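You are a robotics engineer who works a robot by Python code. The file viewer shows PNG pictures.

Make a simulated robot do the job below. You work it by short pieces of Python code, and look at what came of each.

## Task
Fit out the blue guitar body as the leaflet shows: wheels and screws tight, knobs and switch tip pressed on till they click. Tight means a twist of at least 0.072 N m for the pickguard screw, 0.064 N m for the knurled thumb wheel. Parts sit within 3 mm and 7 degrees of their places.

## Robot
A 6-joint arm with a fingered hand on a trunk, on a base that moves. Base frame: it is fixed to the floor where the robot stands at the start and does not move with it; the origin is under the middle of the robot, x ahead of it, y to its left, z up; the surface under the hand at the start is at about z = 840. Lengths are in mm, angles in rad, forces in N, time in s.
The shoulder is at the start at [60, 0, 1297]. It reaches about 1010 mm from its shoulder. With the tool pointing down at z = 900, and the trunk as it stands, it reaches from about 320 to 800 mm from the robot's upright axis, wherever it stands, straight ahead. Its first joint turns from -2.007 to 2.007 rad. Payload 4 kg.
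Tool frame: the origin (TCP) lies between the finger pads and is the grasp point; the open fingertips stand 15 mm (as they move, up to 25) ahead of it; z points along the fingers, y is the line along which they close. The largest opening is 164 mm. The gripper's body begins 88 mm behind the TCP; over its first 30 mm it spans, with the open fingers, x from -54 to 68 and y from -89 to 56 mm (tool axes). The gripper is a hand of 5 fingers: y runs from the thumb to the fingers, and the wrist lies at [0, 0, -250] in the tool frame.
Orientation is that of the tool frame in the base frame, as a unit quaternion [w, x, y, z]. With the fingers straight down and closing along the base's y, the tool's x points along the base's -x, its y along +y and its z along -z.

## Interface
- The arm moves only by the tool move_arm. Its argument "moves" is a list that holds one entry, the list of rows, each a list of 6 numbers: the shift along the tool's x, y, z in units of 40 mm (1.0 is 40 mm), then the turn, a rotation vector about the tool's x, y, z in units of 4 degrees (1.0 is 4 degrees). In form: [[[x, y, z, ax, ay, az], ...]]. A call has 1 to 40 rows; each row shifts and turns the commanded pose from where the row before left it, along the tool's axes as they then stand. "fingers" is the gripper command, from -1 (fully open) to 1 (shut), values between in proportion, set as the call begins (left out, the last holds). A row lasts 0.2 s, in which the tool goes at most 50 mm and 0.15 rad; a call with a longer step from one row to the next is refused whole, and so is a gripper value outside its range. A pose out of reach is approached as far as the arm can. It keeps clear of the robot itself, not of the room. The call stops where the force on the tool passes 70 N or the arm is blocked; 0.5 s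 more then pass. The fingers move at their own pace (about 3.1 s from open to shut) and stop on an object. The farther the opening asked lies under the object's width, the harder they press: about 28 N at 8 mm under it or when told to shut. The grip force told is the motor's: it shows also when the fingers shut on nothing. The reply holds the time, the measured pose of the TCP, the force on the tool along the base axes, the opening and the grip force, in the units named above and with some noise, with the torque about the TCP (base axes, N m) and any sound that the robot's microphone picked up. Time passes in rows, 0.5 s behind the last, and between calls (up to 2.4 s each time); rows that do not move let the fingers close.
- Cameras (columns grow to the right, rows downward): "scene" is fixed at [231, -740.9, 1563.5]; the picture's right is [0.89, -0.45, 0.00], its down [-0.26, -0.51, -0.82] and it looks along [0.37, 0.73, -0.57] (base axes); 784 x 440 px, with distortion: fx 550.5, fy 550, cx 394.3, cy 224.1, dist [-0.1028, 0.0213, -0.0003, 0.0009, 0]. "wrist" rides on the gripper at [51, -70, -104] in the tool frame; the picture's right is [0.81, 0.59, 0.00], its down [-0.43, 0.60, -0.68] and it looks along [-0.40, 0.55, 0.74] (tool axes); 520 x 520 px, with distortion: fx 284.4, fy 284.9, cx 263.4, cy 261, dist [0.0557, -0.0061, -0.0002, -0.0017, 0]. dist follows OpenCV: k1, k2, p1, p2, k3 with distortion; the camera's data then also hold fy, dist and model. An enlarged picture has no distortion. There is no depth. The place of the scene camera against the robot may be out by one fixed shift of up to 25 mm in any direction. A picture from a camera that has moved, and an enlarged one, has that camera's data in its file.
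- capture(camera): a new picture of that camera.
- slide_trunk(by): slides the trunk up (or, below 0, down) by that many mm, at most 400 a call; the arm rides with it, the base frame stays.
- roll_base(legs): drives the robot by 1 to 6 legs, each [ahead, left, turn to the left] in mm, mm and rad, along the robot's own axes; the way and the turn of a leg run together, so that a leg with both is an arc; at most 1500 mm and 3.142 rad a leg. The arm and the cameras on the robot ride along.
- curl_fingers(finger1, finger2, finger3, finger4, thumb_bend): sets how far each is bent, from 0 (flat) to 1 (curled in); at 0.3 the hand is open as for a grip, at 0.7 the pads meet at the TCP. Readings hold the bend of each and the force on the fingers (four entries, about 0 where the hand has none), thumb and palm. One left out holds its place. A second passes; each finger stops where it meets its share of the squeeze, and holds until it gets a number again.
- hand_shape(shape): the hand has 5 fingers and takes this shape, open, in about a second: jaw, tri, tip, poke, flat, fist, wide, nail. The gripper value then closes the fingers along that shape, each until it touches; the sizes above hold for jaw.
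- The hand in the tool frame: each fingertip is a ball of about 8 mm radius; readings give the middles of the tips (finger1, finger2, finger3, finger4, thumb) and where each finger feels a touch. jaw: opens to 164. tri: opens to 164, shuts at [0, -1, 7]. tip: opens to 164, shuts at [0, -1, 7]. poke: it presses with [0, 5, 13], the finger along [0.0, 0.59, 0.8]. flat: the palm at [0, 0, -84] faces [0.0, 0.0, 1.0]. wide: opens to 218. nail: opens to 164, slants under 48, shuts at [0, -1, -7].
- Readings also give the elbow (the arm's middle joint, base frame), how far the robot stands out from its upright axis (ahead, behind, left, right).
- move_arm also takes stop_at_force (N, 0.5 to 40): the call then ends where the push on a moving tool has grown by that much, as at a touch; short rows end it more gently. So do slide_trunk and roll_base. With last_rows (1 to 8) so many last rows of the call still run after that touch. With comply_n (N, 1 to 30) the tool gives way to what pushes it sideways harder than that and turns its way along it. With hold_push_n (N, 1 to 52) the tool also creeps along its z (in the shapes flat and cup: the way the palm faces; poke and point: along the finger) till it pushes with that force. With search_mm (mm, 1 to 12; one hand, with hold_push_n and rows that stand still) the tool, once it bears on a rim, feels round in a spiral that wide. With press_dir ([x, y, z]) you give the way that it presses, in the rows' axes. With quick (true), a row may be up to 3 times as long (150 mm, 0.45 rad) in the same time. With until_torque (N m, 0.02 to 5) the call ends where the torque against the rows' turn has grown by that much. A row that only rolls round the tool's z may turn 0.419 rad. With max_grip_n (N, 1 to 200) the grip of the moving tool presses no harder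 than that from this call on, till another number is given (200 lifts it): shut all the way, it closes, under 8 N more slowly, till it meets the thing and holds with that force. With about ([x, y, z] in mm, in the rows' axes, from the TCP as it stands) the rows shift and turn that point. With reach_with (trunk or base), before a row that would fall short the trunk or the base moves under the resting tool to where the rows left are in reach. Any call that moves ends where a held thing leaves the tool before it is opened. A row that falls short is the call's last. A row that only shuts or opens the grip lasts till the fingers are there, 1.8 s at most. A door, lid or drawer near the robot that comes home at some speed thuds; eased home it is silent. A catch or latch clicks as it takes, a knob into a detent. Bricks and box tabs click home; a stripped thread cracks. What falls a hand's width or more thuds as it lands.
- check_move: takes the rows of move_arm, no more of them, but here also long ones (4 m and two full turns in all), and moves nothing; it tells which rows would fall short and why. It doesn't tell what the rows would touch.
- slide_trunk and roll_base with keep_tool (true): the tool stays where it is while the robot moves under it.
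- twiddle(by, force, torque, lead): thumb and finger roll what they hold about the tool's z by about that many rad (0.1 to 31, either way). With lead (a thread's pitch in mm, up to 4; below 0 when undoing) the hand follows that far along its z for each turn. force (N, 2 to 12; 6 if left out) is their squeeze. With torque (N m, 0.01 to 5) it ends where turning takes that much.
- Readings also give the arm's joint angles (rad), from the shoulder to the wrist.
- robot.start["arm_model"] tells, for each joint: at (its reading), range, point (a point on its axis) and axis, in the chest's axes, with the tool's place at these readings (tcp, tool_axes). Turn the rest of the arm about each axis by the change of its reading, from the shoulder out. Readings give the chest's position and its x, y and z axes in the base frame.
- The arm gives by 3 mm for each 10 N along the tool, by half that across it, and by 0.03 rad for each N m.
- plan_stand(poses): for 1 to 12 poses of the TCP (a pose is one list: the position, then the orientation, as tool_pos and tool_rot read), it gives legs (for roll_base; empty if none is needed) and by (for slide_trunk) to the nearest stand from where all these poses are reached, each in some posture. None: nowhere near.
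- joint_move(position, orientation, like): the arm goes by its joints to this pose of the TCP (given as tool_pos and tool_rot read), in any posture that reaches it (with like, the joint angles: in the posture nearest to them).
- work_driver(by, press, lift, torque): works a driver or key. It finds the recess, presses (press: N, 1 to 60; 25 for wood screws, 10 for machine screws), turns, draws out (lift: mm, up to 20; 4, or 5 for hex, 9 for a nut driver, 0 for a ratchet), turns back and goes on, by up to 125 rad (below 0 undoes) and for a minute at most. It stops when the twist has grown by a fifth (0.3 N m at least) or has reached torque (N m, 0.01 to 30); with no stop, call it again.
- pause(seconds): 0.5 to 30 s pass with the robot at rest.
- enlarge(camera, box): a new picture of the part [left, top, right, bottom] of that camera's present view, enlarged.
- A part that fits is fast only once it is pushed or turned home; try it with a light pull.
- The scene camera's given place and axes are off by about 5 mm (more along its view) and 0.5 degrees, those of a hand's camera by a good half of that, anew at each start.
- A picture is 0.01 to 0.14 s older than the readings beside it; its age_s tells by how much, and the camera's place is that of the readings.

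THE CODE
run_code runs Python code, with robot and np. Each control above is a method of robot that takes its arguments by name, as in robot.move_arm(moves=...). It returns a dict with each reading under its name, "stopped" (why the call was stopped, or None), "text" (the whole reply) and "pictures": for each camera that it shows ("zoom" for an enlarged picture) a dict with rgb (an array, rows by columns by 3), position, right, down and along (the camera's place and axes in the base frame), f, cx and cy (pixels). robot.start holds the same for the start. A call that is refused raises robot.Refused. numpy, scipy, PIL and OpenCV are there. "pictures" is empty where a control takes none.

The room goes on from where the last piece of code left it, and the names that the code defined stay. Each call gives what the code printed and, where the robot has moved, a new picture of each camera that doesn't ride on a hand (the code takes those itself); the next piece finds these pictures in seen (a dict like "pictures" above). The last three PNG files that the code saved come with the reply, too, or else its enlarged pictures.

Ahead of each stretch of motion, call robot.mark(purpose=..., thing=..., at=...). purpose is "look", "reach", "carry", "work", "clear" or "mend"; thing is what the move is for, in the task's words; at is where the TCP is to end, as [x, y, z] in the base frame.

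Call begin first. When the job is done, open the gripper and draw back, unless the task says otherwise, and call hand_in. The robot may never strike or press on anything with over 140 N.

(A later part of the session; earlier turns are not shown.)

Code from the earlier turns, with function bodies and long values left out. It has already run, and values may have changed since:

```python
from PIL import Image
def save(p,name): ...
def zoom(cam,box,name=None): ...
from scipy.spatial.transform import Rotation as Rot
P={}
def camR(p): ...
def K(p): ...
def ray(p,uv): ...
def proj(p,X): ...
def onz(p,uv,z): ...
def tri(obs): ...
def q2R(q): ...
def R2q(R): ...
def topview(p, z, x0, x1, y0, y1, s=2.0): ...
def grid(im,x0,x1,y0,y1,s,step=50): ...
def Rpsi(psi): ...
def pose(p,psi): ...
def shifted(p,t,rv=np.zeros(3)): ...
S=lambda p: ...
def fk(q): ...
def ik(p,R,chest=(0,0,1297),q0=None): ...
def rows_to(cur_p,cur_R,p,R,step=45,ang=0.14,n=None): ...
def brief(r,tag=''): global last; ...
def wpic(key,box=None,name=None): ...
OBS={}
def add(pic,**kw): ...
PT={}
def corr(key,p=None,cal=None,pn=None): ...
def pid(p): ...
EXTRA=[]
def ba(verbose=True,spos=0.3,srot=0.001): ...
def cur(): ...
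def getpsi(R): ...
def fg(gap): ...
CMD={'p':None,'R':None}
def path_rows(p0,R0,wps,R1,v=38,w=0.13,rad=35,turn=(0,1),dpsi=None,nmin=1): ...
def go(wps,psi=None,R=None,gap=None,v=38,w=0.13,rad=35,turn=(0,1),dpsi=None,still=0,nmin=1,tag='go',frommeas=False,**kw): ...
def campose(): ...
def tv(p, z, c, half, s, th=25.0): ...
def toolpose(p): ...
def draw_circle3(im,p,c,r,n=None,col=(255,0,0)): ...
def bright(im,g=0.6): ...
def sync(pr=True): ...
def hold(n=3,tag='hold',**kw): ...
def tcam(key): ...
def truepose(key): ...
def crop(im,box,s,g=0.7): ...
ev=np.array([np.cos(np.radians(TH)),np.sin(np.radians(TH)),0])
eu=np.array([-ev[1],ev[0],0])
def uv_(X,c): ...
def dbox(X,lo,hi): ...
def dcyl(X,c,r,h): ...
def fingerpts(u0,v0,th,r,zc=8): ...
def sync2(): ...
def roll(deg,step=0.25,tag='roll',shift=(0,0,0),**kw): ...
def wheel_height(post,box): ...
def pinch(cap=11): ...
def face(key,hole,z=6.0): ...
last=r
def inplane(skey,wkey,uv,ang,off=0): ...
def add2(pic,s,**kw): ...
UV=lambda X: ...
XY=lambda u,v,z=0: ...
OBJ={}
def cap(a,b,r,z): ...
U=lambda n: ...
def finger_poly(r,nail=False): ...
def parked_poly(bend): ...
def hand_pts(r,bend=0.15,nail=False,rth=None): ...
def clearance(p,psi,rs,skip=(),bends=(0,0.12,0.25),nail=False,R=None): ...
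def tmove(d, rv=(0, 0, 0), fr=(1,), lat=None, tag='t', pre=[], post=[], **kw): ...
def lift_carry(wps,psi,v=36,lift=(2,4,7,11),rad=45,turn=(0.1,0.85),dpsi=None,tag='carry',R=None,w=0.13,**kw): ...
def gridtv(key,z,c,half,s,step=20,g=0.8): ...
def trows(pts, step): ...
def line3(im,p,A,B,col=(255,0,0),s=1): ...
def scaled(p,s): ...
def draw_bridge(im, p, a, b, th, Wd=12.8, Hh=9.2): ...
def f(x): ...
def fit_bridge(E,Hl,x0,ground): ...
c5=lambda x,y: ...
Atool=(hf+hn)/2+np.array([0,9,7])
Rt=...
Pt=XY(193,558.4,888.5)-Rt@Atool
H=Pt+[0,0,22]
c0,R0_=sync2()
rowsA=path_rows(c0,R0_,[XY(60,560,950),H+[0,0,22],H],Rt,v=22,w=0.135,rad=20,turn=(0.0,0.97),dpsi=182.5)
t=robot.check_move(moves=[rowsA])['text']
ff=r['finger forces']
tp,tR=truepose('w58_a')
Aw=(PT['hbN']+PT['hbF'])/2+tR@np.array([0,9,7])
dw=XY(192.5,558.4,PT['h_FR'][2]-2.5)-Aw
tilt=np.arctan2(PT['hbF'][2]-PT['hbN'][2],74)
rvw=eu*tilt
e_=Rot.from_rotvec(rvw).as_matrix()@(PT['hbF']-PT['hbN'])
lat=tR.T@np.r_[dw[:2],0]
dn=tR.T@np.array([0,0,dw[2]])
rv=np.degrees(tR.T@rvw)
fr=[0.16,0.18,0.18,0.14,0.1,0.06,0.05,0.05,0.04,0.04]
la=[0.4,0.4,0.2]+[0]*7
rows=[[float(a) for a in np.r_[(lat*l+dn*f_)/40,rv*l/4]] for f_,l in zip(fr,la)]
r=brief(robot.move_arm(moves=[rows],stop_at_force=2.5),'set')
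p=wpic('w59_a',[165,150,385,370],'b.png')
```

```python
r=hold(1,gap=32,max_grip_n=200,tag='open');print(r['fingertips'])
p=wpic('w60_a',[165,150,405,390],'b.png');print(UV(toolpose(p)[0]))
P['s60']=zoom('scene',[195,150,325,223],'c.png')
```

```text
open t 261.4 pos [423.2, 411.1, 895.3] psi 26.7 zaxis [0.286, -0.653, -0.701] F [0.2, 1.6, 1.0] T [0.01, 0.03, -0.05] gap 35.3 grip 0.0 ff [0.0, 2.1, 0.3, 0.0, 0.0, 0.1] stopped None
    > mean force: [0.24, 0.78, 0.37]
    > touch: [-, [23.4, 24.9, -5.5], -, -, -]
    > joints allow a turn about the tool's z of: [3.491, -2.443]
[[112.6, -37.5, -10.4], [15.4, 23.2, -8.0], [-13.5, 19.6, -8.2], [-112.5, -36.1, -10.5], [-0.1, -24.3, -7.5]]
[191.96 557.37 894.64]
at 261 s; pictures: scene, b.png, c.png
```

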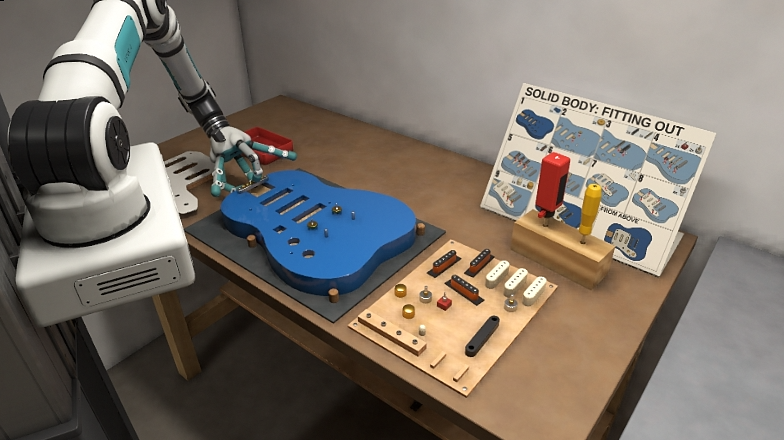

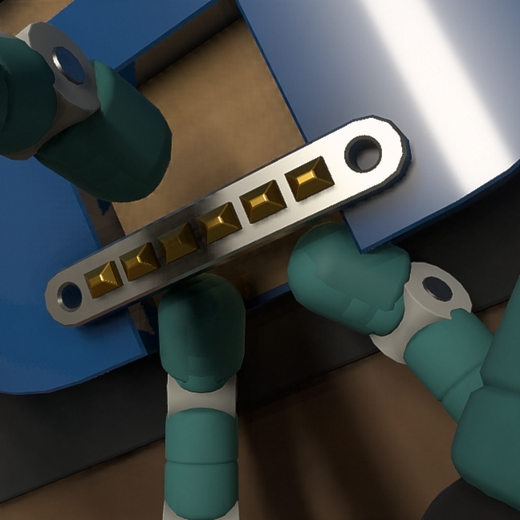

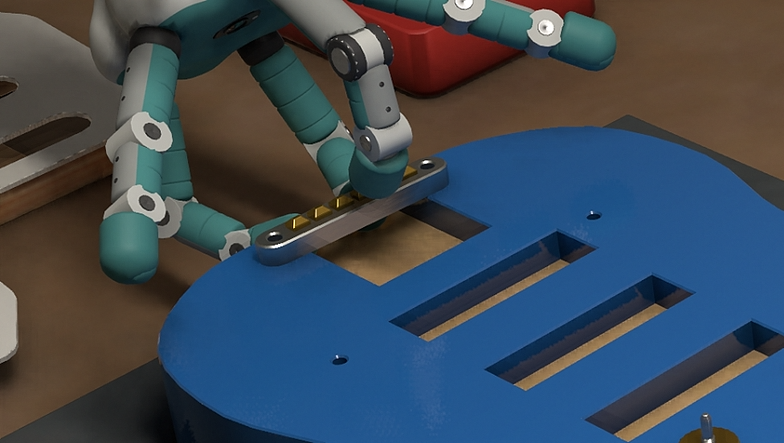

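```python
add('w60_a',ubN=(362,153),ubF=(70,296));add('s60',ubN=(276,238),ubF=(428,165))
EXTRA.append(lambda X,c:np.array([X['ubN'][2]-X['h_FR'][2]-9,X['ubF'][2]-X['h_FR'][2]-9])/0.2)
ba(verbose=False,spos=0.8,srot=0.003)
print(U('ubN'),U('ubF'))
e=PT['ubF']-PT['ubN'];e/=np.linalg.norm(e);psi=np.degrees(np.arctan2(e[1],e[0]));print(psi)
Rg=Rpsi(psi);c=(PT['ubN']+PT['ubF'])/2;G=c+1.5*Rg[:,1];G[2]=890.5
tp,tR=truepose('w60_a')
rowsB=path_rows(tp,tR,[tp+4*eu+1*ev+[0,0,1],G],Rg,v=5,w=0.11,rad=2,turn=(0.25,1))
pp,RR=tp.copy(),tR.copy();out=[]
for r_ in rowsB:
    pp=pp+RR@np.array(r_[:3])*40;RR=RR@Rot.from_rotvec(np.radians(np.array(r_[3:])*4)).as_matrix()
    tips_=np.array(last['fingertips'])@RR.T+pp
    out.append(np.r_[(tips_[[1,2,4]]-c)@Rg[:,1],tips_[[1,4,0,3],2]-888.8])
print(np.array(out))
```

```text
wrist [ 3.13 -0.27  0.83] [ 0.2  -0.22 -0.17] sd [0.29 0.59 0.74] [0.08 0.09 0.08]
scene [ -1.4    9.71 -20.93] [0.33 0.2  0.51] cost 75.26507816380871 823
  off w3_b p1b [-3.66  1.36]
[198.74 520.56 898.01] [196.25 594.46 898.04]
23.168943899095133
[[ 17.38  16.03 -15.73  -4.31  28.74  43.08  36.34]
 [ 19.52  18.   -15.29  -2.87  28.45  42.12  35.99]
 [ 21.43  19.53 -16.62  -0.63  26.84  39.08  34.16]
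 [ 22.92  20.68 -17.93   1.29  24.58  35.33  31.53]
 [ 23.9   21.33 -19.29   3.03  21.86  31.05  28.28]
 [ 24.51  21.63 -20.54   4.73  18.88  26.5   24.64]
 [ 24.84  21.68 -21.56   6.44  15.75  21.76  20.69]
 [ 24.9   21.5  -22.32   8.13  12.47  16.89  16.48]
 [ 24.77  21.22 -22.7    9.31  10.02  13.3   13.28]
 [ 24.7   21.1  -22.8    9.7    9.2   12.1   12.2 ]]
at 261 s; pictures: none, as the robot has not moved
```

```python
robot.mark(purpose='reach',thing='bridge',at=[float(G[0]),float(G[1]),887.5])
r=brief(robot.move_arm(moves=[rowsB]),'upright');CMD['p']=None
p=wpic('w61_a',[145,130,405,390],'b.png');print(UV(toolpose(p)[0]),getpsi(toolpose(p)[1]),UV(G))
P['s61']=zoom('scene',[195,150,325,223],'c.png')
```

```text
upright t 264.0 pos [420.7, 416.5, 891.6] psi 23.0 zaxis [0.003, -0.004, -1.0] F [-0.6, -1.0, 0.5] T [0.0, -0.01, -0.01] gap 32.5 grip 0.0 ff [0.0, 0.0, 0.0, 0.0, 0.1, 0.0] stopped None
    > joints allow a turn about the tool's z of: [4.014, -1.92]
[200.02 557.28 889.4 ] 22.902659229059005 [198.99 557.56 890.5 ]
at 264 s; pictures: scene, b.png, c.png
```

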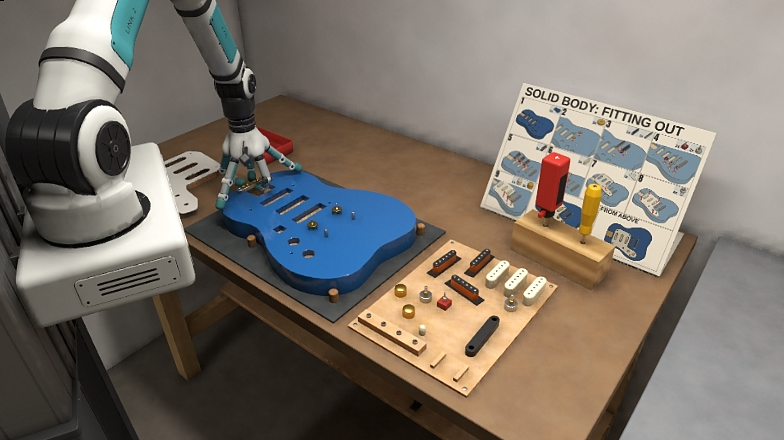

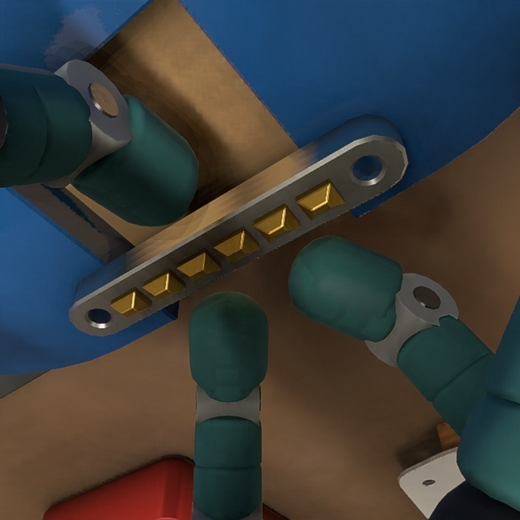

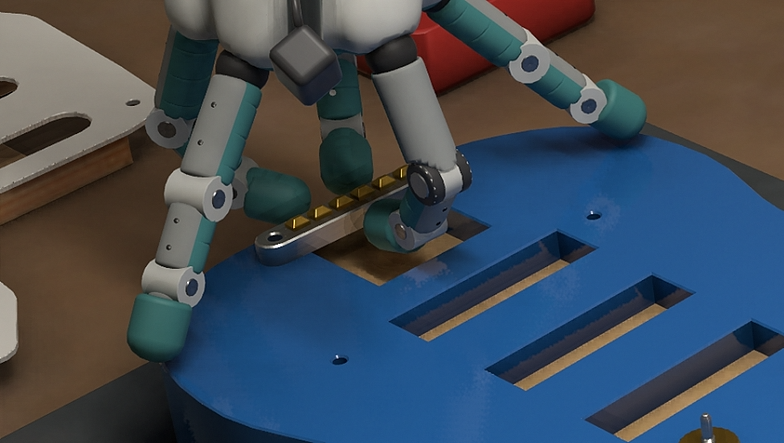

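```python
tc=tcam('w61_a');tp,tR=truepose('w61_a');zt=tp[2]-898.0
hN=onz(tc,(368,168),zt);hF=onz(tc,(99,317),zt);print(hN,hF)
cy=(hN[1]+hF[1])/2
r=tmove([(hN[0]+hF[0])/2,cy+1.6,2.4],fr=[0.5,0.5],tag='sink')
r=hold(1,gap=0,max_grip_n=7,tag='close');print(r['fingertips'],r['bend'])
r=brief(robot.curl_fingers(finger1=0,finger4=0),'flat')
p=wpic('w62_a',[165,150,385,370],'b.png');print(UV(toolpose(p)[0]),getpsi(toolpose(p)[1]))
P['s62']=zoom('scene',[195,150,325,223],'c.png')
```

```text
[37.43 -2.17 -8.6 ] [-36.68  -1.95  -8.6 ]
sink t 264.8 pos [420.0, 415.7, 887.5] psi 23.0 zaxis [0.003, -0.004, -1.0] F [0.2, -0.3, -0.1] T [0.02, -0.03, 0.03] gap 32.5 grip 0.1 ff [0.0, 0.0, 0.0, 0.3, 0.1, 0.0] stopped None
    > joints allow a turn about the tool's z of: [4.014, -1.92]
close t 266.5 pos [421.3, 416.5, 889.7] psi 23.0 zaxis [0.007, -0.007, -1.0] F [0.5, -0.2, 4.6] T [-0.13, -0.14, 0.02] gap 13.8 grip 6.8 ff [2.3, 3.2, 2.7, 3.2, 5.7, 0.0] stopped None
    > mean force: [0.26, -0.12, 1.14]
    > touch: [[108.2, -35.1, -0.5], [6.5, 5.2, -8.8], [-7.8, 6.4, -8.2], [-107.8, -35.1, 0.6], [-0.5, -8.3, -8.0]]
    > joints allow a turn about the tool's z of: [4.014, -1.92]
[[108.7, -34.5, -6.7], [7.9, 10.5, -8.0], [-7.7, 11.5, -8.6], [-107.1, -35.1, -4.7], [0.1, -13.6, -9.0]] [0.11, 0.73, 0.73, 0.11, 0.61]
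flat t 267.8 pos [420.6, 417.3, 889.1] psi 22.8 zaxis [0.011, -0.004, -1.0] F [-0.4, -0.8, 1.2] T [0.01, -0.2, -0.01] gap 100.1 grip 6.7 ff [0.0, 3.1, 3.1, 1.8, 6.1, 0.0] stopped None
    > mean force: [-0.26, -0.35, 2.16]
    > touch: [-, [7.7, 4.7, -7.9], [-7.8, 4.7, -8.4], [-108.2, -34.7, 0.1], [-0.3, -9.1, -8.7]]
[200.08 558.45 887.25] 22.78867543417581
at 268 s; pictures: scene, b.png, c.png
```

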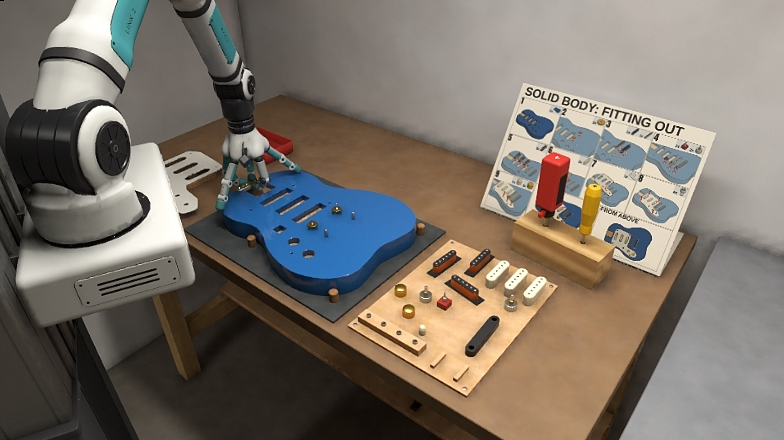

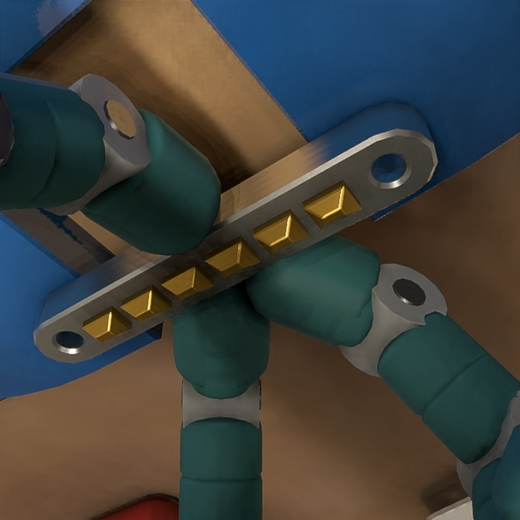

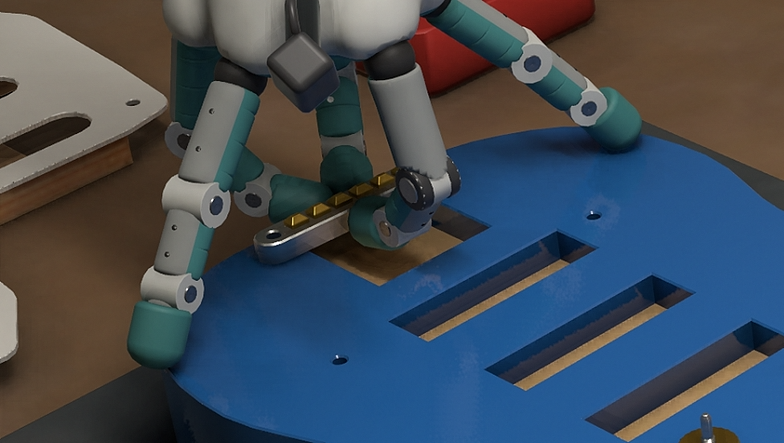

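```python
e=PT['postF']-PT['postN'];psiP=np.degrees(np.arctan2(e[1],e[0]));mid=(PT['postN']+PT['postF'])/2
G=mid-Rpsi(psiP)@np.array([0.4,-1.6,0]);print(psiP,G)
robot.mark(purpose='carry',thing='bridge',at=[float(G[0]),float(G[1]),898])
r=lift_carry([924,[G[0],G[1],924],[G[0],G[1],917]],psiP,v=24,lift=(2,4,6),rad=14)
p=wpic('w63_a',[165,150,385,370],'b.png');print(UV(toolpose(p)[0]),getpsi(toolpose(p)[1]))
P['s63']=zoom('scene',[265,175,395,248],'c.png')
```

```text
25.242984874614073 [522.56 204.4  912.29]
carry t 271.3 pos [524.5, 203.0, 915.7] psi 25.3 zaxis [-0.009, -0.004, -1.0] F [0.2, 1.8, -0.7] T [-0.02, 0.01, -0.01] gap 97.7 grip 6.6 ff [0.1, 3.1, 3.2, 0.0, 6.1, 0.0] stopped None
    > touch: [-, [6.8, 5.7, -8.9], [-7.3, 5.8, -8.3], -, [-0.3, -9.5, -8.0]]
    > joints allow a turn about the tool's z of: [4.538, -1.396]
    err [ 1.94 -1.4  -1.3 ] [0.02, 0.73, 0.73, 0.09, 0.61]
[-39.95 560.99 913.79] 25.202244392109986
at 271 s; pictures: scene, b.png, c.png
```

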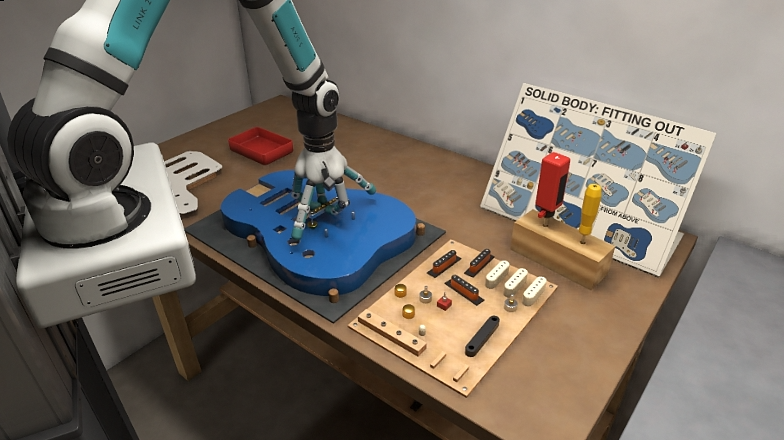

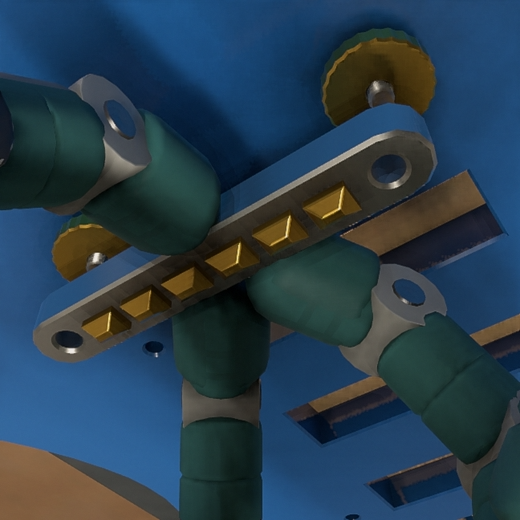

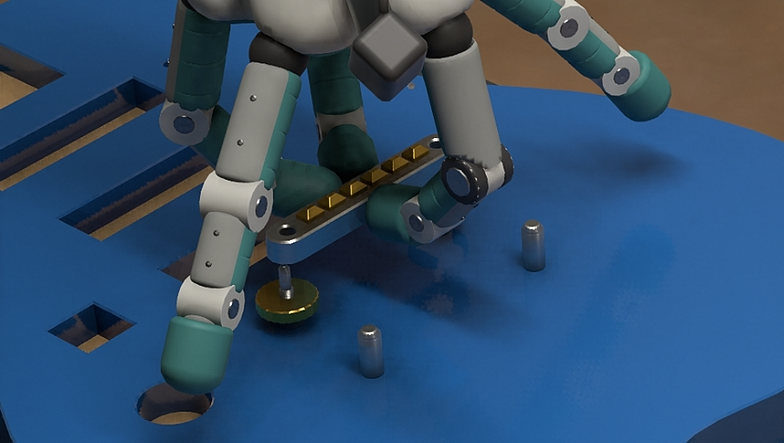

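```python
a=wpic('w63_b',[285,155,385,255]);b=wpic('w63_c',[165,225,265,325])
Image.fromarray(np.hstack([bright(a['rgb'],0.6),bright(b['rgb'],0.6)])).save('a.png')
Image.fromarray(crop(P['s63']['rgb'],[240,115,480,340],4,0.6)).save('b.png')
```

```text
at 271 s; pictures: a.png, b.png
```

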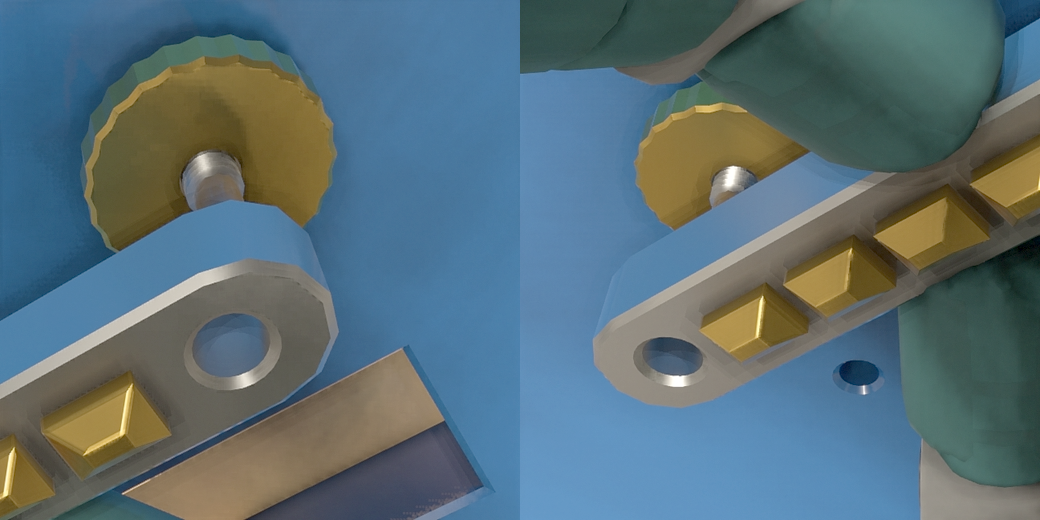

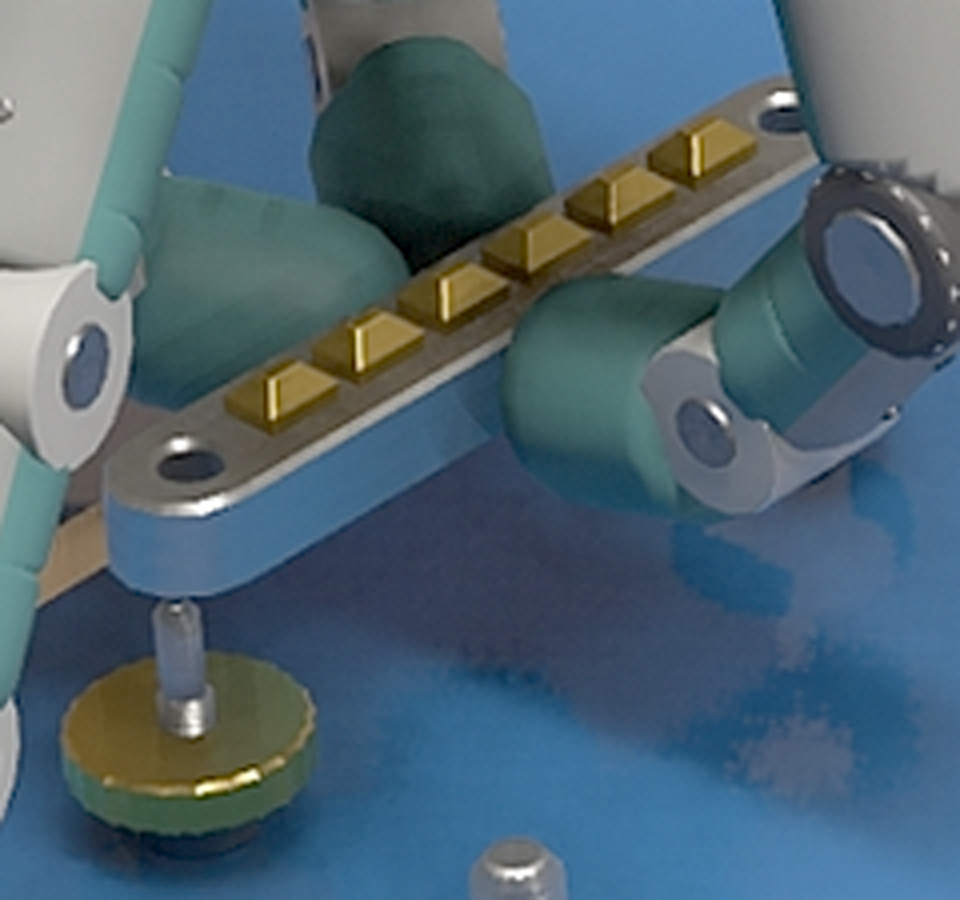

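```python
def addc(pic,x0,y0,s,**kw): add(pic,**{k:(np.array(v)+0.5)/s-0.5+[x0,y0] for k,v in kw.items()})
add('w63_b',cbN=(233,350),wN=(212,177),k3NR=(406,344),k3NL=(496,491));add('w63_c',cbF=(150,361),wF=(213,184),h_FR=(339,376))
addc('s63',240,115,4,cbN=(189,459),cbF=(787,113),wN=(188,721),postN=(177,604),studN=(517,853))
add('w50_a',wF=(353,169));add('w40_b',wF=(255,256));add('w33_b',wN=(131,177))
EXTRA.append(lambda X,c:np.r_[(X['wN']-X['postN'])[:2],(X['wF']-X['postF'])[:2],X['wN'][2]-X['wF'][2],X['k3NR'][2]-X['h_FR'][2]]/0.12)
ba(verbose=False,spos=0.8,srot=0.003)
print(U('cbN')-U('postN'),U('cbF')-U('postF'),U('wN'),np.linalg.norm(PT['cbF']-PT['cbN']),np.linalg.norm(PT['postF']-PT['postN']))
tp,tR=truepose('w63_b');print(UV(tp),UV(tR[:,2]),tR.T@(PT['cbN']-tp),tR.T@(PT['cbF']-tp))
```

```text
wrist [ 3.32 -0.4   1.14] [ 0.18 -0.28 -0.19] sd [0.27 0.58 0.73] [0.08 0.08 0.08]
scene [ -1.39   9.83 -20.98] [0.32 0.2  0.5 ] cost 83.6500308774365 867
  off w3_b p1b [-3.6   1.29]
[-1.55  2.18 14.13] [-2.25  0.8  13.89] [-38.31 522.48 899.91] 72.72215589354388 74.09826431253575
[-38.47 561.29 913.54] [ 0.   -0.01 -1.  ] [ 36.72  -1.32 -12.48] [-35.99  -2.04 -12.79]
at 271 s; pictures: none, as the robot has not moved
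```

```python
EXTRA.append(lambda X,c:np.r_[(np.linalg.norm(X['cbF']-X['cbN'])-np.linalg.norm(X['postF']-X['postN']))/0.1])
ba(verbose=False,spos=0.8,srot=0.003)
print(U('cbN')-U('postN'),U('cbF')-U('postF'))
tp,tR=truepose('w63_b');print(UV(tp),UV(tR[:,2])*1000,tR.T@(PT['cbN']-tp),tR.T@(PT['cbF']-tp))
for k,n in(('w63_b','cbN'),('w63_c','cbF'),('s63','cbN'),('s63','cbF'),('s63','wN'),('s63','postN'),('w63_b','wN'),('w63_c','wF')): print(k,n,proj(corr(k),PT[n])-OBS[(k,n)])
for k,n,h in(('w63_b','cbN',(233,350)),('w63_c','cbF',(150,361))):
    X=tp+tR@onz(tcam(k),h,-10.7);print(UV(X)-U('postN' if n=='cbN' else 'postF'))
```

```text
wrist [ 3.33 -0.4   1.16] [ 0.18 -0.28 -0.19] sd [0.27 0.58 0.73] [0.08 0.08 0.08]
scene [ -1.29   9.87 -20.96] [0.32 0.21 0.5 ] cost 84.0212530186352 868
  off w3_b p1b [-3.6   1.29]
[-1.57  2.15 14.2 ] [-1.23  2.13 12.57]
[-38.47 561.28 913.57] [   1.07   -7.23 -999.97] [ 36.73  -1.35 -12.51] [-37.34  -1.04 -11.42]
w63_b cbN [0.25 0.11]
w63_c cbF [0.18 0.15]
s63 cbN [1.11 0.48]
s63 cbF [1.05 0.29]
s63 wN [0.48 0.13]
s63 postN [ 0.11 -0.02]
w63_b wN [-0.21 -0.35]
w63_c wF [0.84 0.11]
[-0.28  2.48 12.39]
[-0.74  2.83 11.84]
at 271 s; pictures: none, as the robot has not moved
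```

```python
def wmove(dw,fr,lat=None,rvw=(0,0,0),R=None,**kw):
    # move by a base-frame vector; the level part and the turn go in the first rows
    R=cur()[1] if R is None else R;dw=np.array(dw,float)
    lat=list(fr) if lat is None else list(lat)+[0]*(len(fr)-len(lat))
    l_=R.T@np.r_[dw[:2],0];dn=R.T@np.array([0,0,dw[2]]);rv=R.T@np.array(rvw,float)
    rows=[[float(a) for a in np.r_[(l_*l+dn*f_)/40,rv*l/4]] for f_,l in zip(fr,lat)]
    tag=kw.pop('tag','w')
    if 'gap' in kw: kw['fingers']=fg(kw.pop('gap'))
    CMD['p']=None
    return brief(robot.move_arm(moves=[kw.pop('pre',[])+rows+kw.pop('post',[])],**kw),tag)
r=wmove(1.1*eu-2.2*ev+[0,0,-18],fr=[0.02,0.03,0.07,0.1,0.1,0.1,0.1,0.1,0.1,0.1,0.06,0.06,0.06],lat=[0.5,0.5],rvw=-eu*0.5,stop_at_force=3.5,tag='set')
p=wpic('w64_a',[165,150,385,370],'b.png');print(UV(toolpose(p)[0]),UV(toolpose(p)[1][:,2])*1000)
P['s64']=zoom('scene',[265,175,395,248]);Image.fromarray(crop(P['s64']['rgb'],[240,130,480,350],4,0.6)).save('c.png')
```

```text
set t 274.3 pos [520.5, 202.8, 901.9] psi 25.1 zaxis [-0.004, 0.001, -1.0] F [2.5, -0.7, 0.4] T [0.02, 0.02, 0.0] gap 97.7 grip 6.8 ff [0.0, 2.9, 3.3, 0.1, 7.6, 0.1] stopped stopped in row 12: the force on the tool changed by as much as was asked; the commanded pose now lies on the row's line, as far along as the tool got
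    > touch: [-, [7.3, 5.2, -7.5], [-7.6, 5.3, -7.8], -, [-0.1, -8.4, -7.7]]
    > joints allow a turn about the tool's z of: [4.538, -1.396]
    > stopped in row 12: the force on the tool changed by as much as was asked; the commanded pose now lies on the row's line, as far along as the tool got
[-36.74 557.88 900.62] [   5.62   -5.32 -999.97]
at 274 s; pictures: scene, b.png, c.png
```

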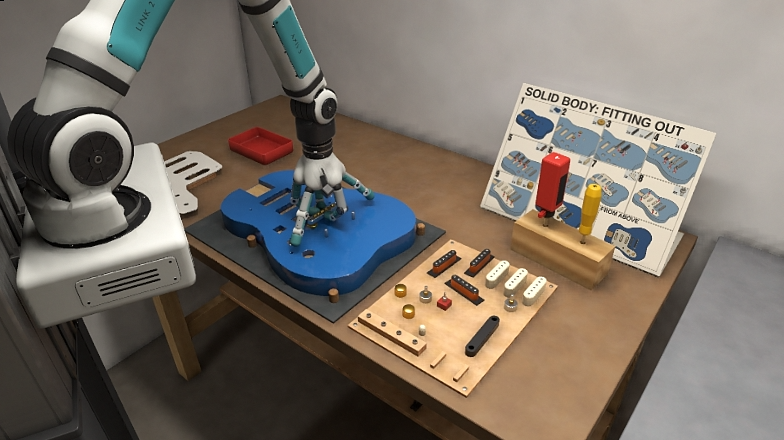

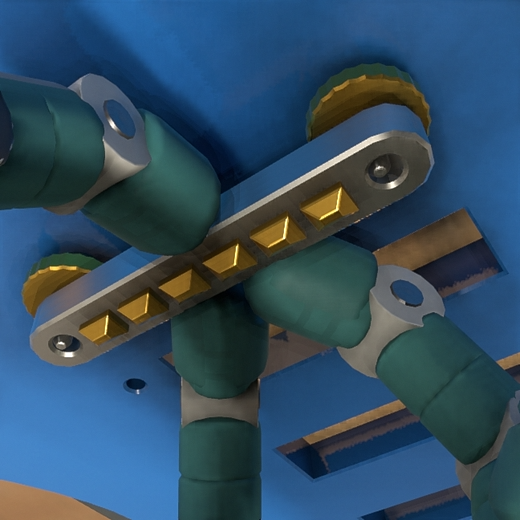

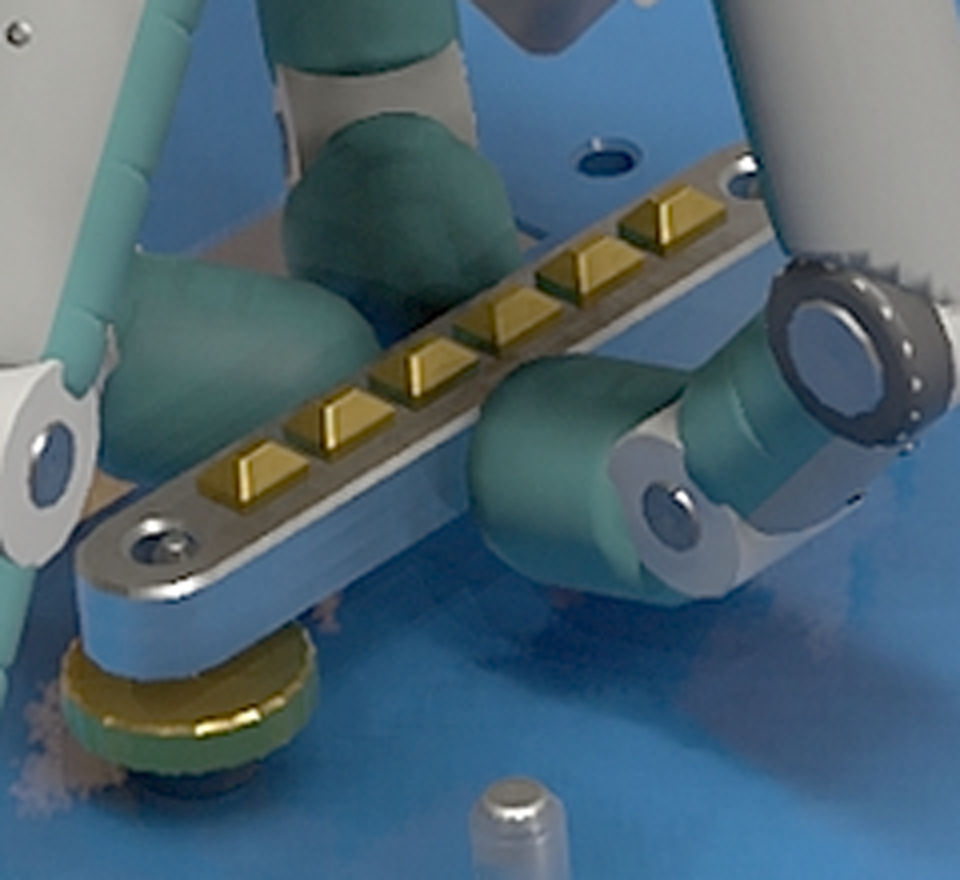

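```python
r=wmove(-0.6*eu+1.0*ev+[0,0,-4.5],fr=[0,0.05,0.15,0.2,0.2,0.2,0.2],lat=[0.5,0.5],stop_at_force=4,tag='set')
p=wpic('w65_a',[165,150,385,370],'b.png');print(UV(toolpose(p)[0]),UV(toolpose(p)[1][:,2])*1000)
P['s65']=zoom('scene',[265,175,395,248]);Image.fromarray(crop(P['s65']['rgb'],[240,130,480,350],4,0.6)).save('c.png')
```

```text
set t 276.5 pos [521.5, 205.0, 898.4] psi 25.1 zaxis [-0.004, 0.001, -1.0] F [1.4, -1.7, 1.4] T [0.04, 0.0, -0.03] gap 97.7 grip 7.5 ff [0.1, 3.2, 3.3, 0.0, 7.8, 0.1] stopped stopped in row 7: the force on the tool changed by as much as was asked; the commanded pose now lies on the row's line, as far along as the tool got
    > touch: [-, [7.2, 4.9, -9.4], [-7.1, 5.2, -8.0], -, [-0.2, -9.0, -8.2]]
    > joints allow a turn about the tool's z of: [4.538, -1.396]
    > stopped in row 7: the force on the tool changed by as much as was asked; the commanded pose now lies on the row's line, as far along as the tool got
[-37.03 558.13 896.39] [   5.57   -3.91 -999.98]
at 277 s; pictures: scene, b.png, c.png
```

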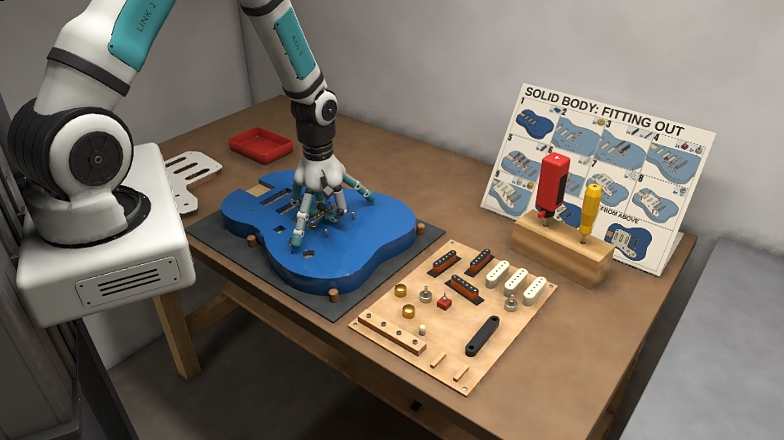

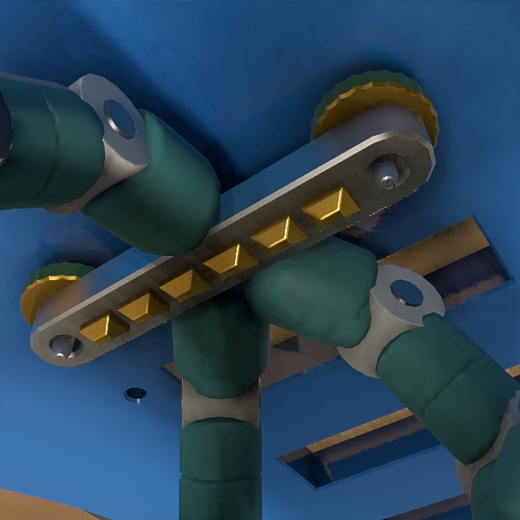

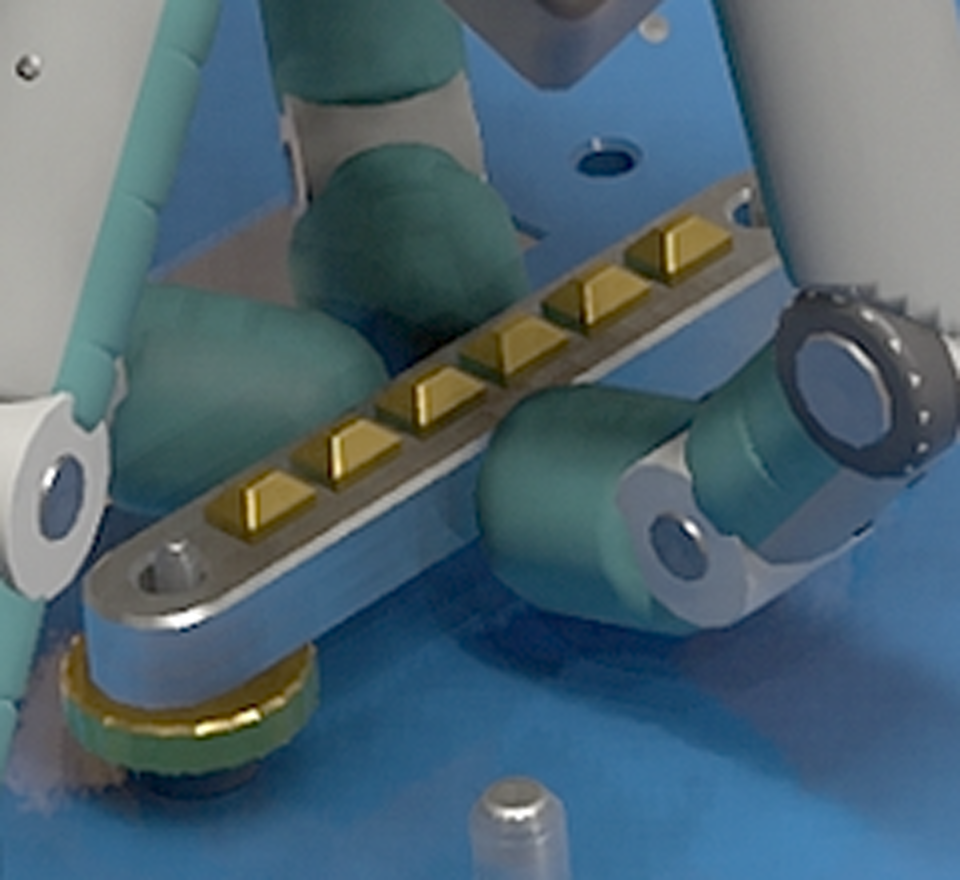

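```python
p=robot.capture(camera='scene')['pictures']['scene'];save(p,'a.png')
wpic('w_now',name='b.png')
print(list(P.keys()))
```

```text
['s_tray', 'w_tray', 'w_body', 's_body', 'w_wheels', 's_hand', 's0', 'w0', 's_pg', 's_drv', 's_drv2', 's_b1', 's_b2', 's_t1', 's_t2', 's_t3', 's_t4', 's_t5', 'w_drv', 'w1', 'w2', 'w2n', 'w2_a', 'w2_b', 's_posts', 'w3', 'w3_a', 'w3_b', 's3', 'w3_c', 'w4_a', 'w5_a', 'w6', 'w6_a', 'w6_b', 'w6_c', 's6', 'w7_a', 's7', 'w8_a', 's8', 'w9_a', 's9', 'w10_a', 's10', 'w11_a', 's11', 'w12', 'w12_a', 'w12_b', 'w12_c', 'w13_a', 'w14_a', 's14', 'w14', 'w15_a', 's15', 'w16_a', 'w17_a', 's17', 'w18_a', 'w18_b', 's18', 'w19_a', 'w20_a', 's20', 'w21_a', 's21', 'w22_a', 's22', 'w23_a', 's23', 'w23', 'w23_b', 'w24', 'w24_a', 'w25_a', 'w26_a', 'w27_a', 's27', 'w28_a', 'w29_a', 'w30_a', 'w31_a', 'w32_a', 'w33_a', 'w33', 'w33_b', 'w33_c', 'w33_d', 'w34_a', 'w35_a', 'w36_a', 's_u1', 's_u2', 'w37', 'w37_a', 'w37_b', 'w37_c', 'w37_d', 'w37_e', 'w38_a', 'w39_a', 'w40_a', 's40', 'w40', 'w40_b', 's41', 'w41_a', 'w41_b', 's41w', 'w42_a', 's42', 'w43_a', 's43', 'w44', 's44', 'w44_a', 'w44_b', 'w44_c', 'w45_a', 's45', 'w46_a', 's46', 'w47_a', 's47', 'w47_b', 'w48_a', 's48', 'w49_a', 's49', 'w50_a', 's50', 'w51_a', 's51', 'w52_a', 's52', 'w53_a', 's53', 'w54_a', 's54', 'w54_b', 'w54_c', 'w55_a', 's55', 'w56_a', 's56', 'w56_b', 's_neck', 'w57_a', 's57', 'w58', 'w58_a', 's58', 'w59_a', 's59', 'w60_a', 's60', 'w61_a', 's61', 'w62_a', 's62', 'w63_a', 's63', 'w63_b', 'w63_c', 'w64_a', 's64', 'w65_a', 's65', 'w_now']
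at 277 s; pictures: a.png, b.png
```

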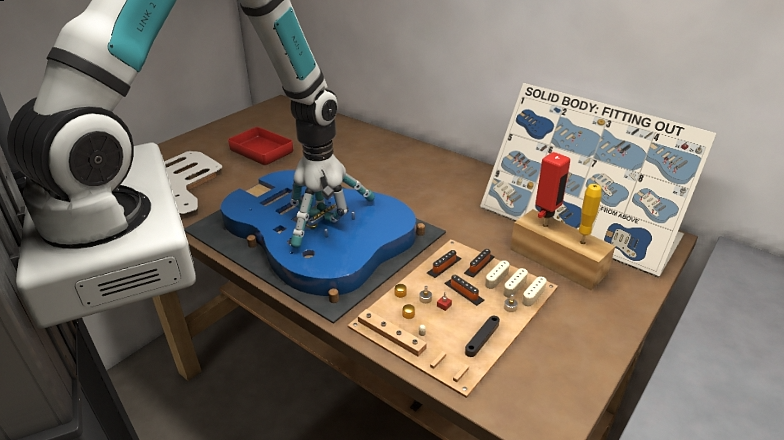

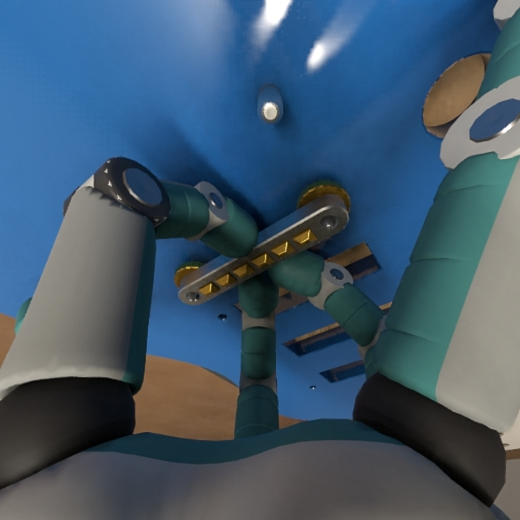

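```python
a=zoom('scene',(500,90,630,163));b=zoom('scene',(600,110,730,183));c=zoom('scene',(590,200,720,273))
save(a,'a.png');save(b,'b.png');save(c,'c.png')
```

```text
at 277 s; pictures: a.png, b.png, c.png
```

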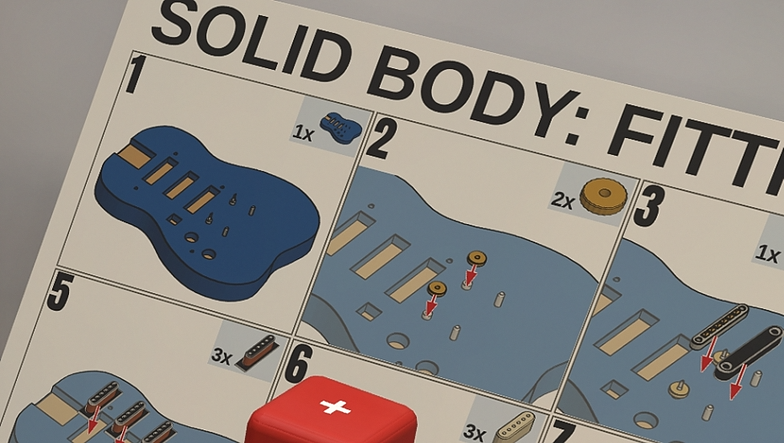

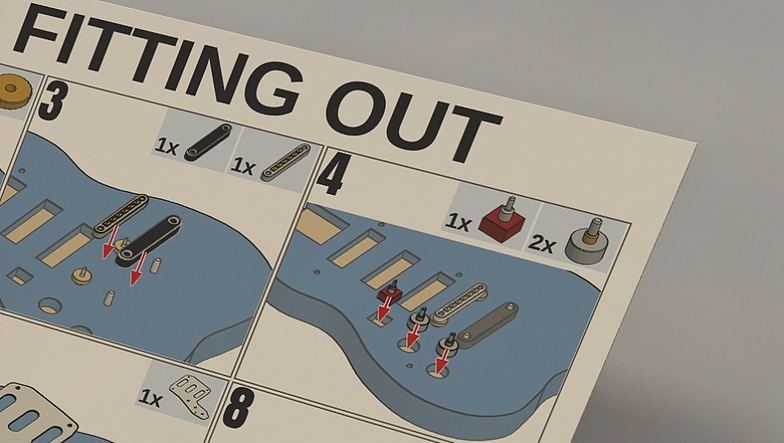

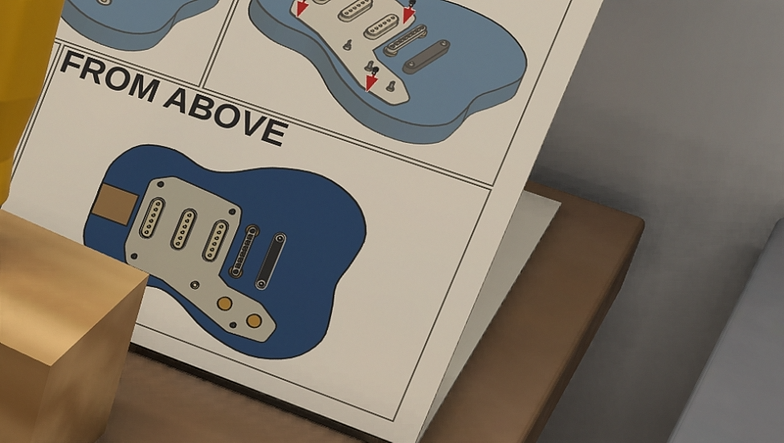

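```python
A=lambda *a:np.array(a,float)
OBJ['bridge']=[(A(-38.2,522.4),A(-38,596.5),6.5,911)]
tc=(U('tlN')+U('tlF'))/2;print(tc,U('tlN'),U('tlF'),U('studN'),U('studF'))
sc=(U('studN')+U('studF'))/2
for nail,zz in((True,1.0),(False,16.0)):
  for psi in(27.7,-152.3):
    print('nail',nail,psi,'pick',clearance(XY(tc[0],tc[1],844.6+zz),psi,[17,24],skip=('tail',),nail=nail))
    sg=1 if psi>0 else -1
    print('      place',clearance(XY(sc[0]+1.6*sg,sc[1],888.8+zz),psi-2.6,[17,22],skip=('studs',),nail=nail))
```

```text
[-459.72  510.38  858.61] [-461.57  469.49  858.54] [-457.86  551.26  858.69] [-82.21 518.6  906.59] [-82.32 600.45 906.53]
nail True 27.7 pick [('f4@0.00', 'cov3', 0.6), ('f4@0.25', 'pot2', 3.5), ('f1@0.25', 'bars', 3.8), ('f4@0.12', 'pot2', 5.9)]
      place [('f2', 'bridge', -10.5), ('f3', 'bridge', -10.4), ('f2', 'posts', -4.6), ('f3', 'posts', -4.5)]
nail True -152.3 pick [('f4@0.25', 'bars', -8.8), ('f4@0.12', 'bars', -8.2), ('f4@0.00', 'bars', -5.0), ('f1@0.25', 'pu3', 7.1)]
      place [('th', 'bridge', -10.5), ('th', 'posts', 16.9), ('f4@0.25', 'bridge', 31.1), ('f1@0.25', 'bridge', 31.3)]
nail False 27.7 pick [('f4@0.00', 'cov3', 0.8), ('f4@0.25', 'pot2', 5.1), ('f1@0.25', 'bars', 6.4), ('f4@0.12', 'cov3', 7.6)]
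      place [('f2', 'bridge', -0.4), ('f3', 'bridge', -0.3), ('f2', 'posts', 7.8), ('f3', 'posts', 8.0)]
nail False -152.3 pick [('f4@0.25', 'bars', -3.9), ('f4@0.12', 'bars', 3.1), ('f1@0.00', 'cov1', 7.9), ('f1@0.00', 'cov2', 8.7)]
      place [('th', 'bridge', -2.8), ('th', 'posts', 21.8), ('f4@0.25', 'posts', 37.0), ('f1@0.25', 'posts', 37.0)]
at 277 s; pictures: none, as the robot has not moved
```

```python
p=zoom('scene',(420,300,550,373));save(p,'a.png')
Image.fromarray(crop(p['rgb'],(250,70,510,360),3,0.5)).save('b.png')
print(np.round(proj(corr('s_t1') if False else P['s_tray'],[XY(tc[0],tc[1],858.6)]),1))
for nm,pt,psi in (('tail',XY(tc[0],tc[1],860),27.7),('stud',XY(sc[0],sc[1],905),25.1)):
    print(nm,np.round(pt,1),ik(pt,Rpsi(psi),chest=(73,-13,1252)))
```

```text
[434.  271.5]
tail [ 657.2 -199.8  860. ] (array([ 0.34,  0.94,  0.  ,  1.64, -0.  ,  0.57, -2.39]), np.float64(2.2737367544323206e-13))
stud [541.6 162.9 905. ] (array([-0.41,  0.66, -0.  ,  2.07,  0.  ,  0.42, -1.6 ]), np.float64(1.2505552149377763e-12))
at 277 s; pictures: a.png, b.png
```

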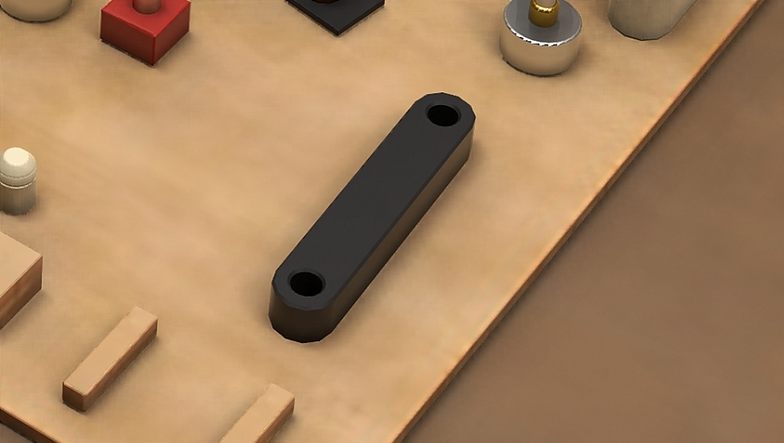

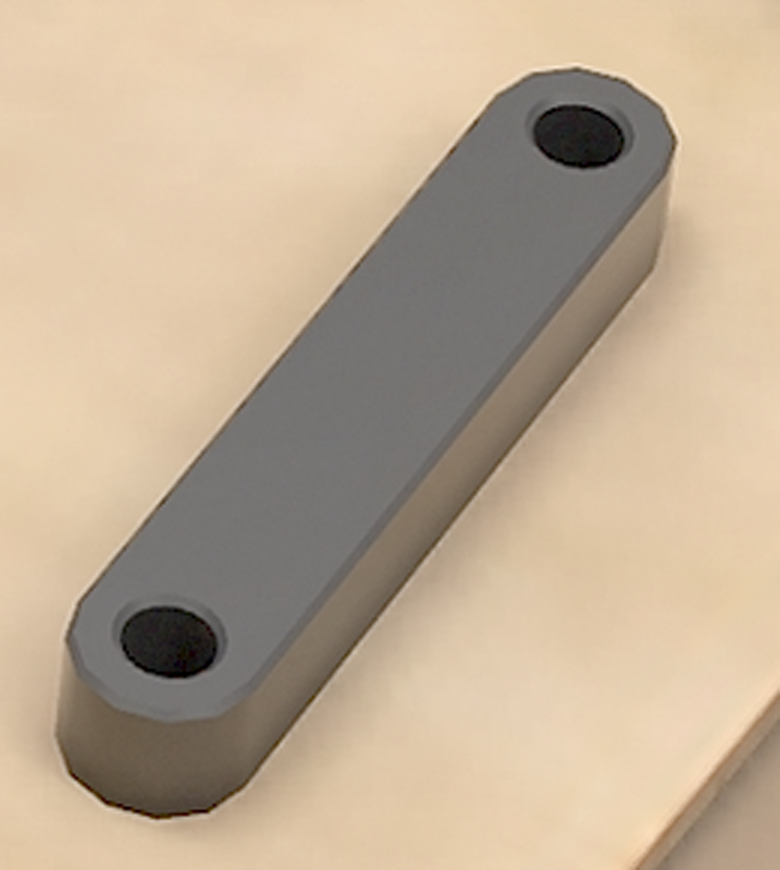

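```python
c0,_=sync2();print(UV(c0))
top=XY(-75,552,955)
robot.mark(purpose='clear',thing='bridge',at=[float(a) for a in top])
r=lift_carry([925,top],25.1,lift=(0,3,8),gap=30,max_grip_n=200,tag='off',rad=20)
print(r['fingertips'],r['shape'])
psiT=25.1+np.degrees(np.arctan2(U('tlF')[0]-U('tlN')[0],U('tlF')[1]-U('tlN')[1]));print(psiT)
pre=XY(tc[0]+1.6,tc[1],895)
robot.mark(purpose='reach',thing='tailpiece',at=[float(a) for a in XY(tc[0]+1.6,tc[1],860.5)])
r=brief(robot.hand_shape(shape='tip'),'shape')
r=go([XY(tc[0]+1.6,tc[1],945),pre],psi=psiT,gap=34,v=34,rad=60)
print(r['fingertips'])
wpic('w66',name='a.png');wpic('w66_a',(130,130,390,390),'b.png');P['s66']=zoom('scene',(420,290,550,363),'c.png')
```

```text
[-36.31 558.67 897.39]
off t 279.3 pos [531.8, 164.1, 956.6] psi 25.2 zaxis [0.002, -0.002, -1.0] F [0.2, 0.6, 0.0] T [0.01, -0.01, -0.04] gap 29.5 grip 0.0 ff [0.0, 0.0, 0.0, 0.0, 0.1, 0.0] stopped None
    > joints allow a turn about the tool's z of: [4.538, -1.396]
    err [ 0.11 -2.14  1.6 ] [0.0, 0.69, 0.69, 0.0, 0.57]
[[112.5, -36.2, -10.8], [13.4, 17.7, -7.9], [-13.3, 17.9, -8.2], [-110.9, -35.7, -9.2], [-0.7, -23.5, -6.3]] nail
27.697480833298073
shape t 280.2 pos [532.0, 164.4, 956.4] psi 25.2 zaxis [0.001, -0.004, -1.0] F [-0.3, 0.0, 0.2] T [0.03, 0.02, -0.04] gap 158.0 grip 0.1 ff [0.0, 0.0, 0.0, 0.0, 0.0, 0.0] stopped None
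go t 284.4 pos [659.0, -197.8, 897.1] psi 28.0 zaxis [-0.0, 0.002, -1.0] F [0.2, 0.3, -0.8] T [-0.02, -0.03, 0.02] gap 33.2 grip 0.1 ff [0.1, 0.0, 0.1, 0.0, 0.0, 0.0] stopped None
    > joints allow a turn about the tool's z of: [5.411, -0.524]
    err [2.48 0.55 2.1 ]
[[112.7, -35.0, -10.8], [14.4, 19.9, 6.2], [-14.3, 20.4, 7.2], [-112.7, -36.2, -9.8], [0.2, -24.7, 6.4]]
at 284 s; pictures: scene, a.png, b.png, c.png
```

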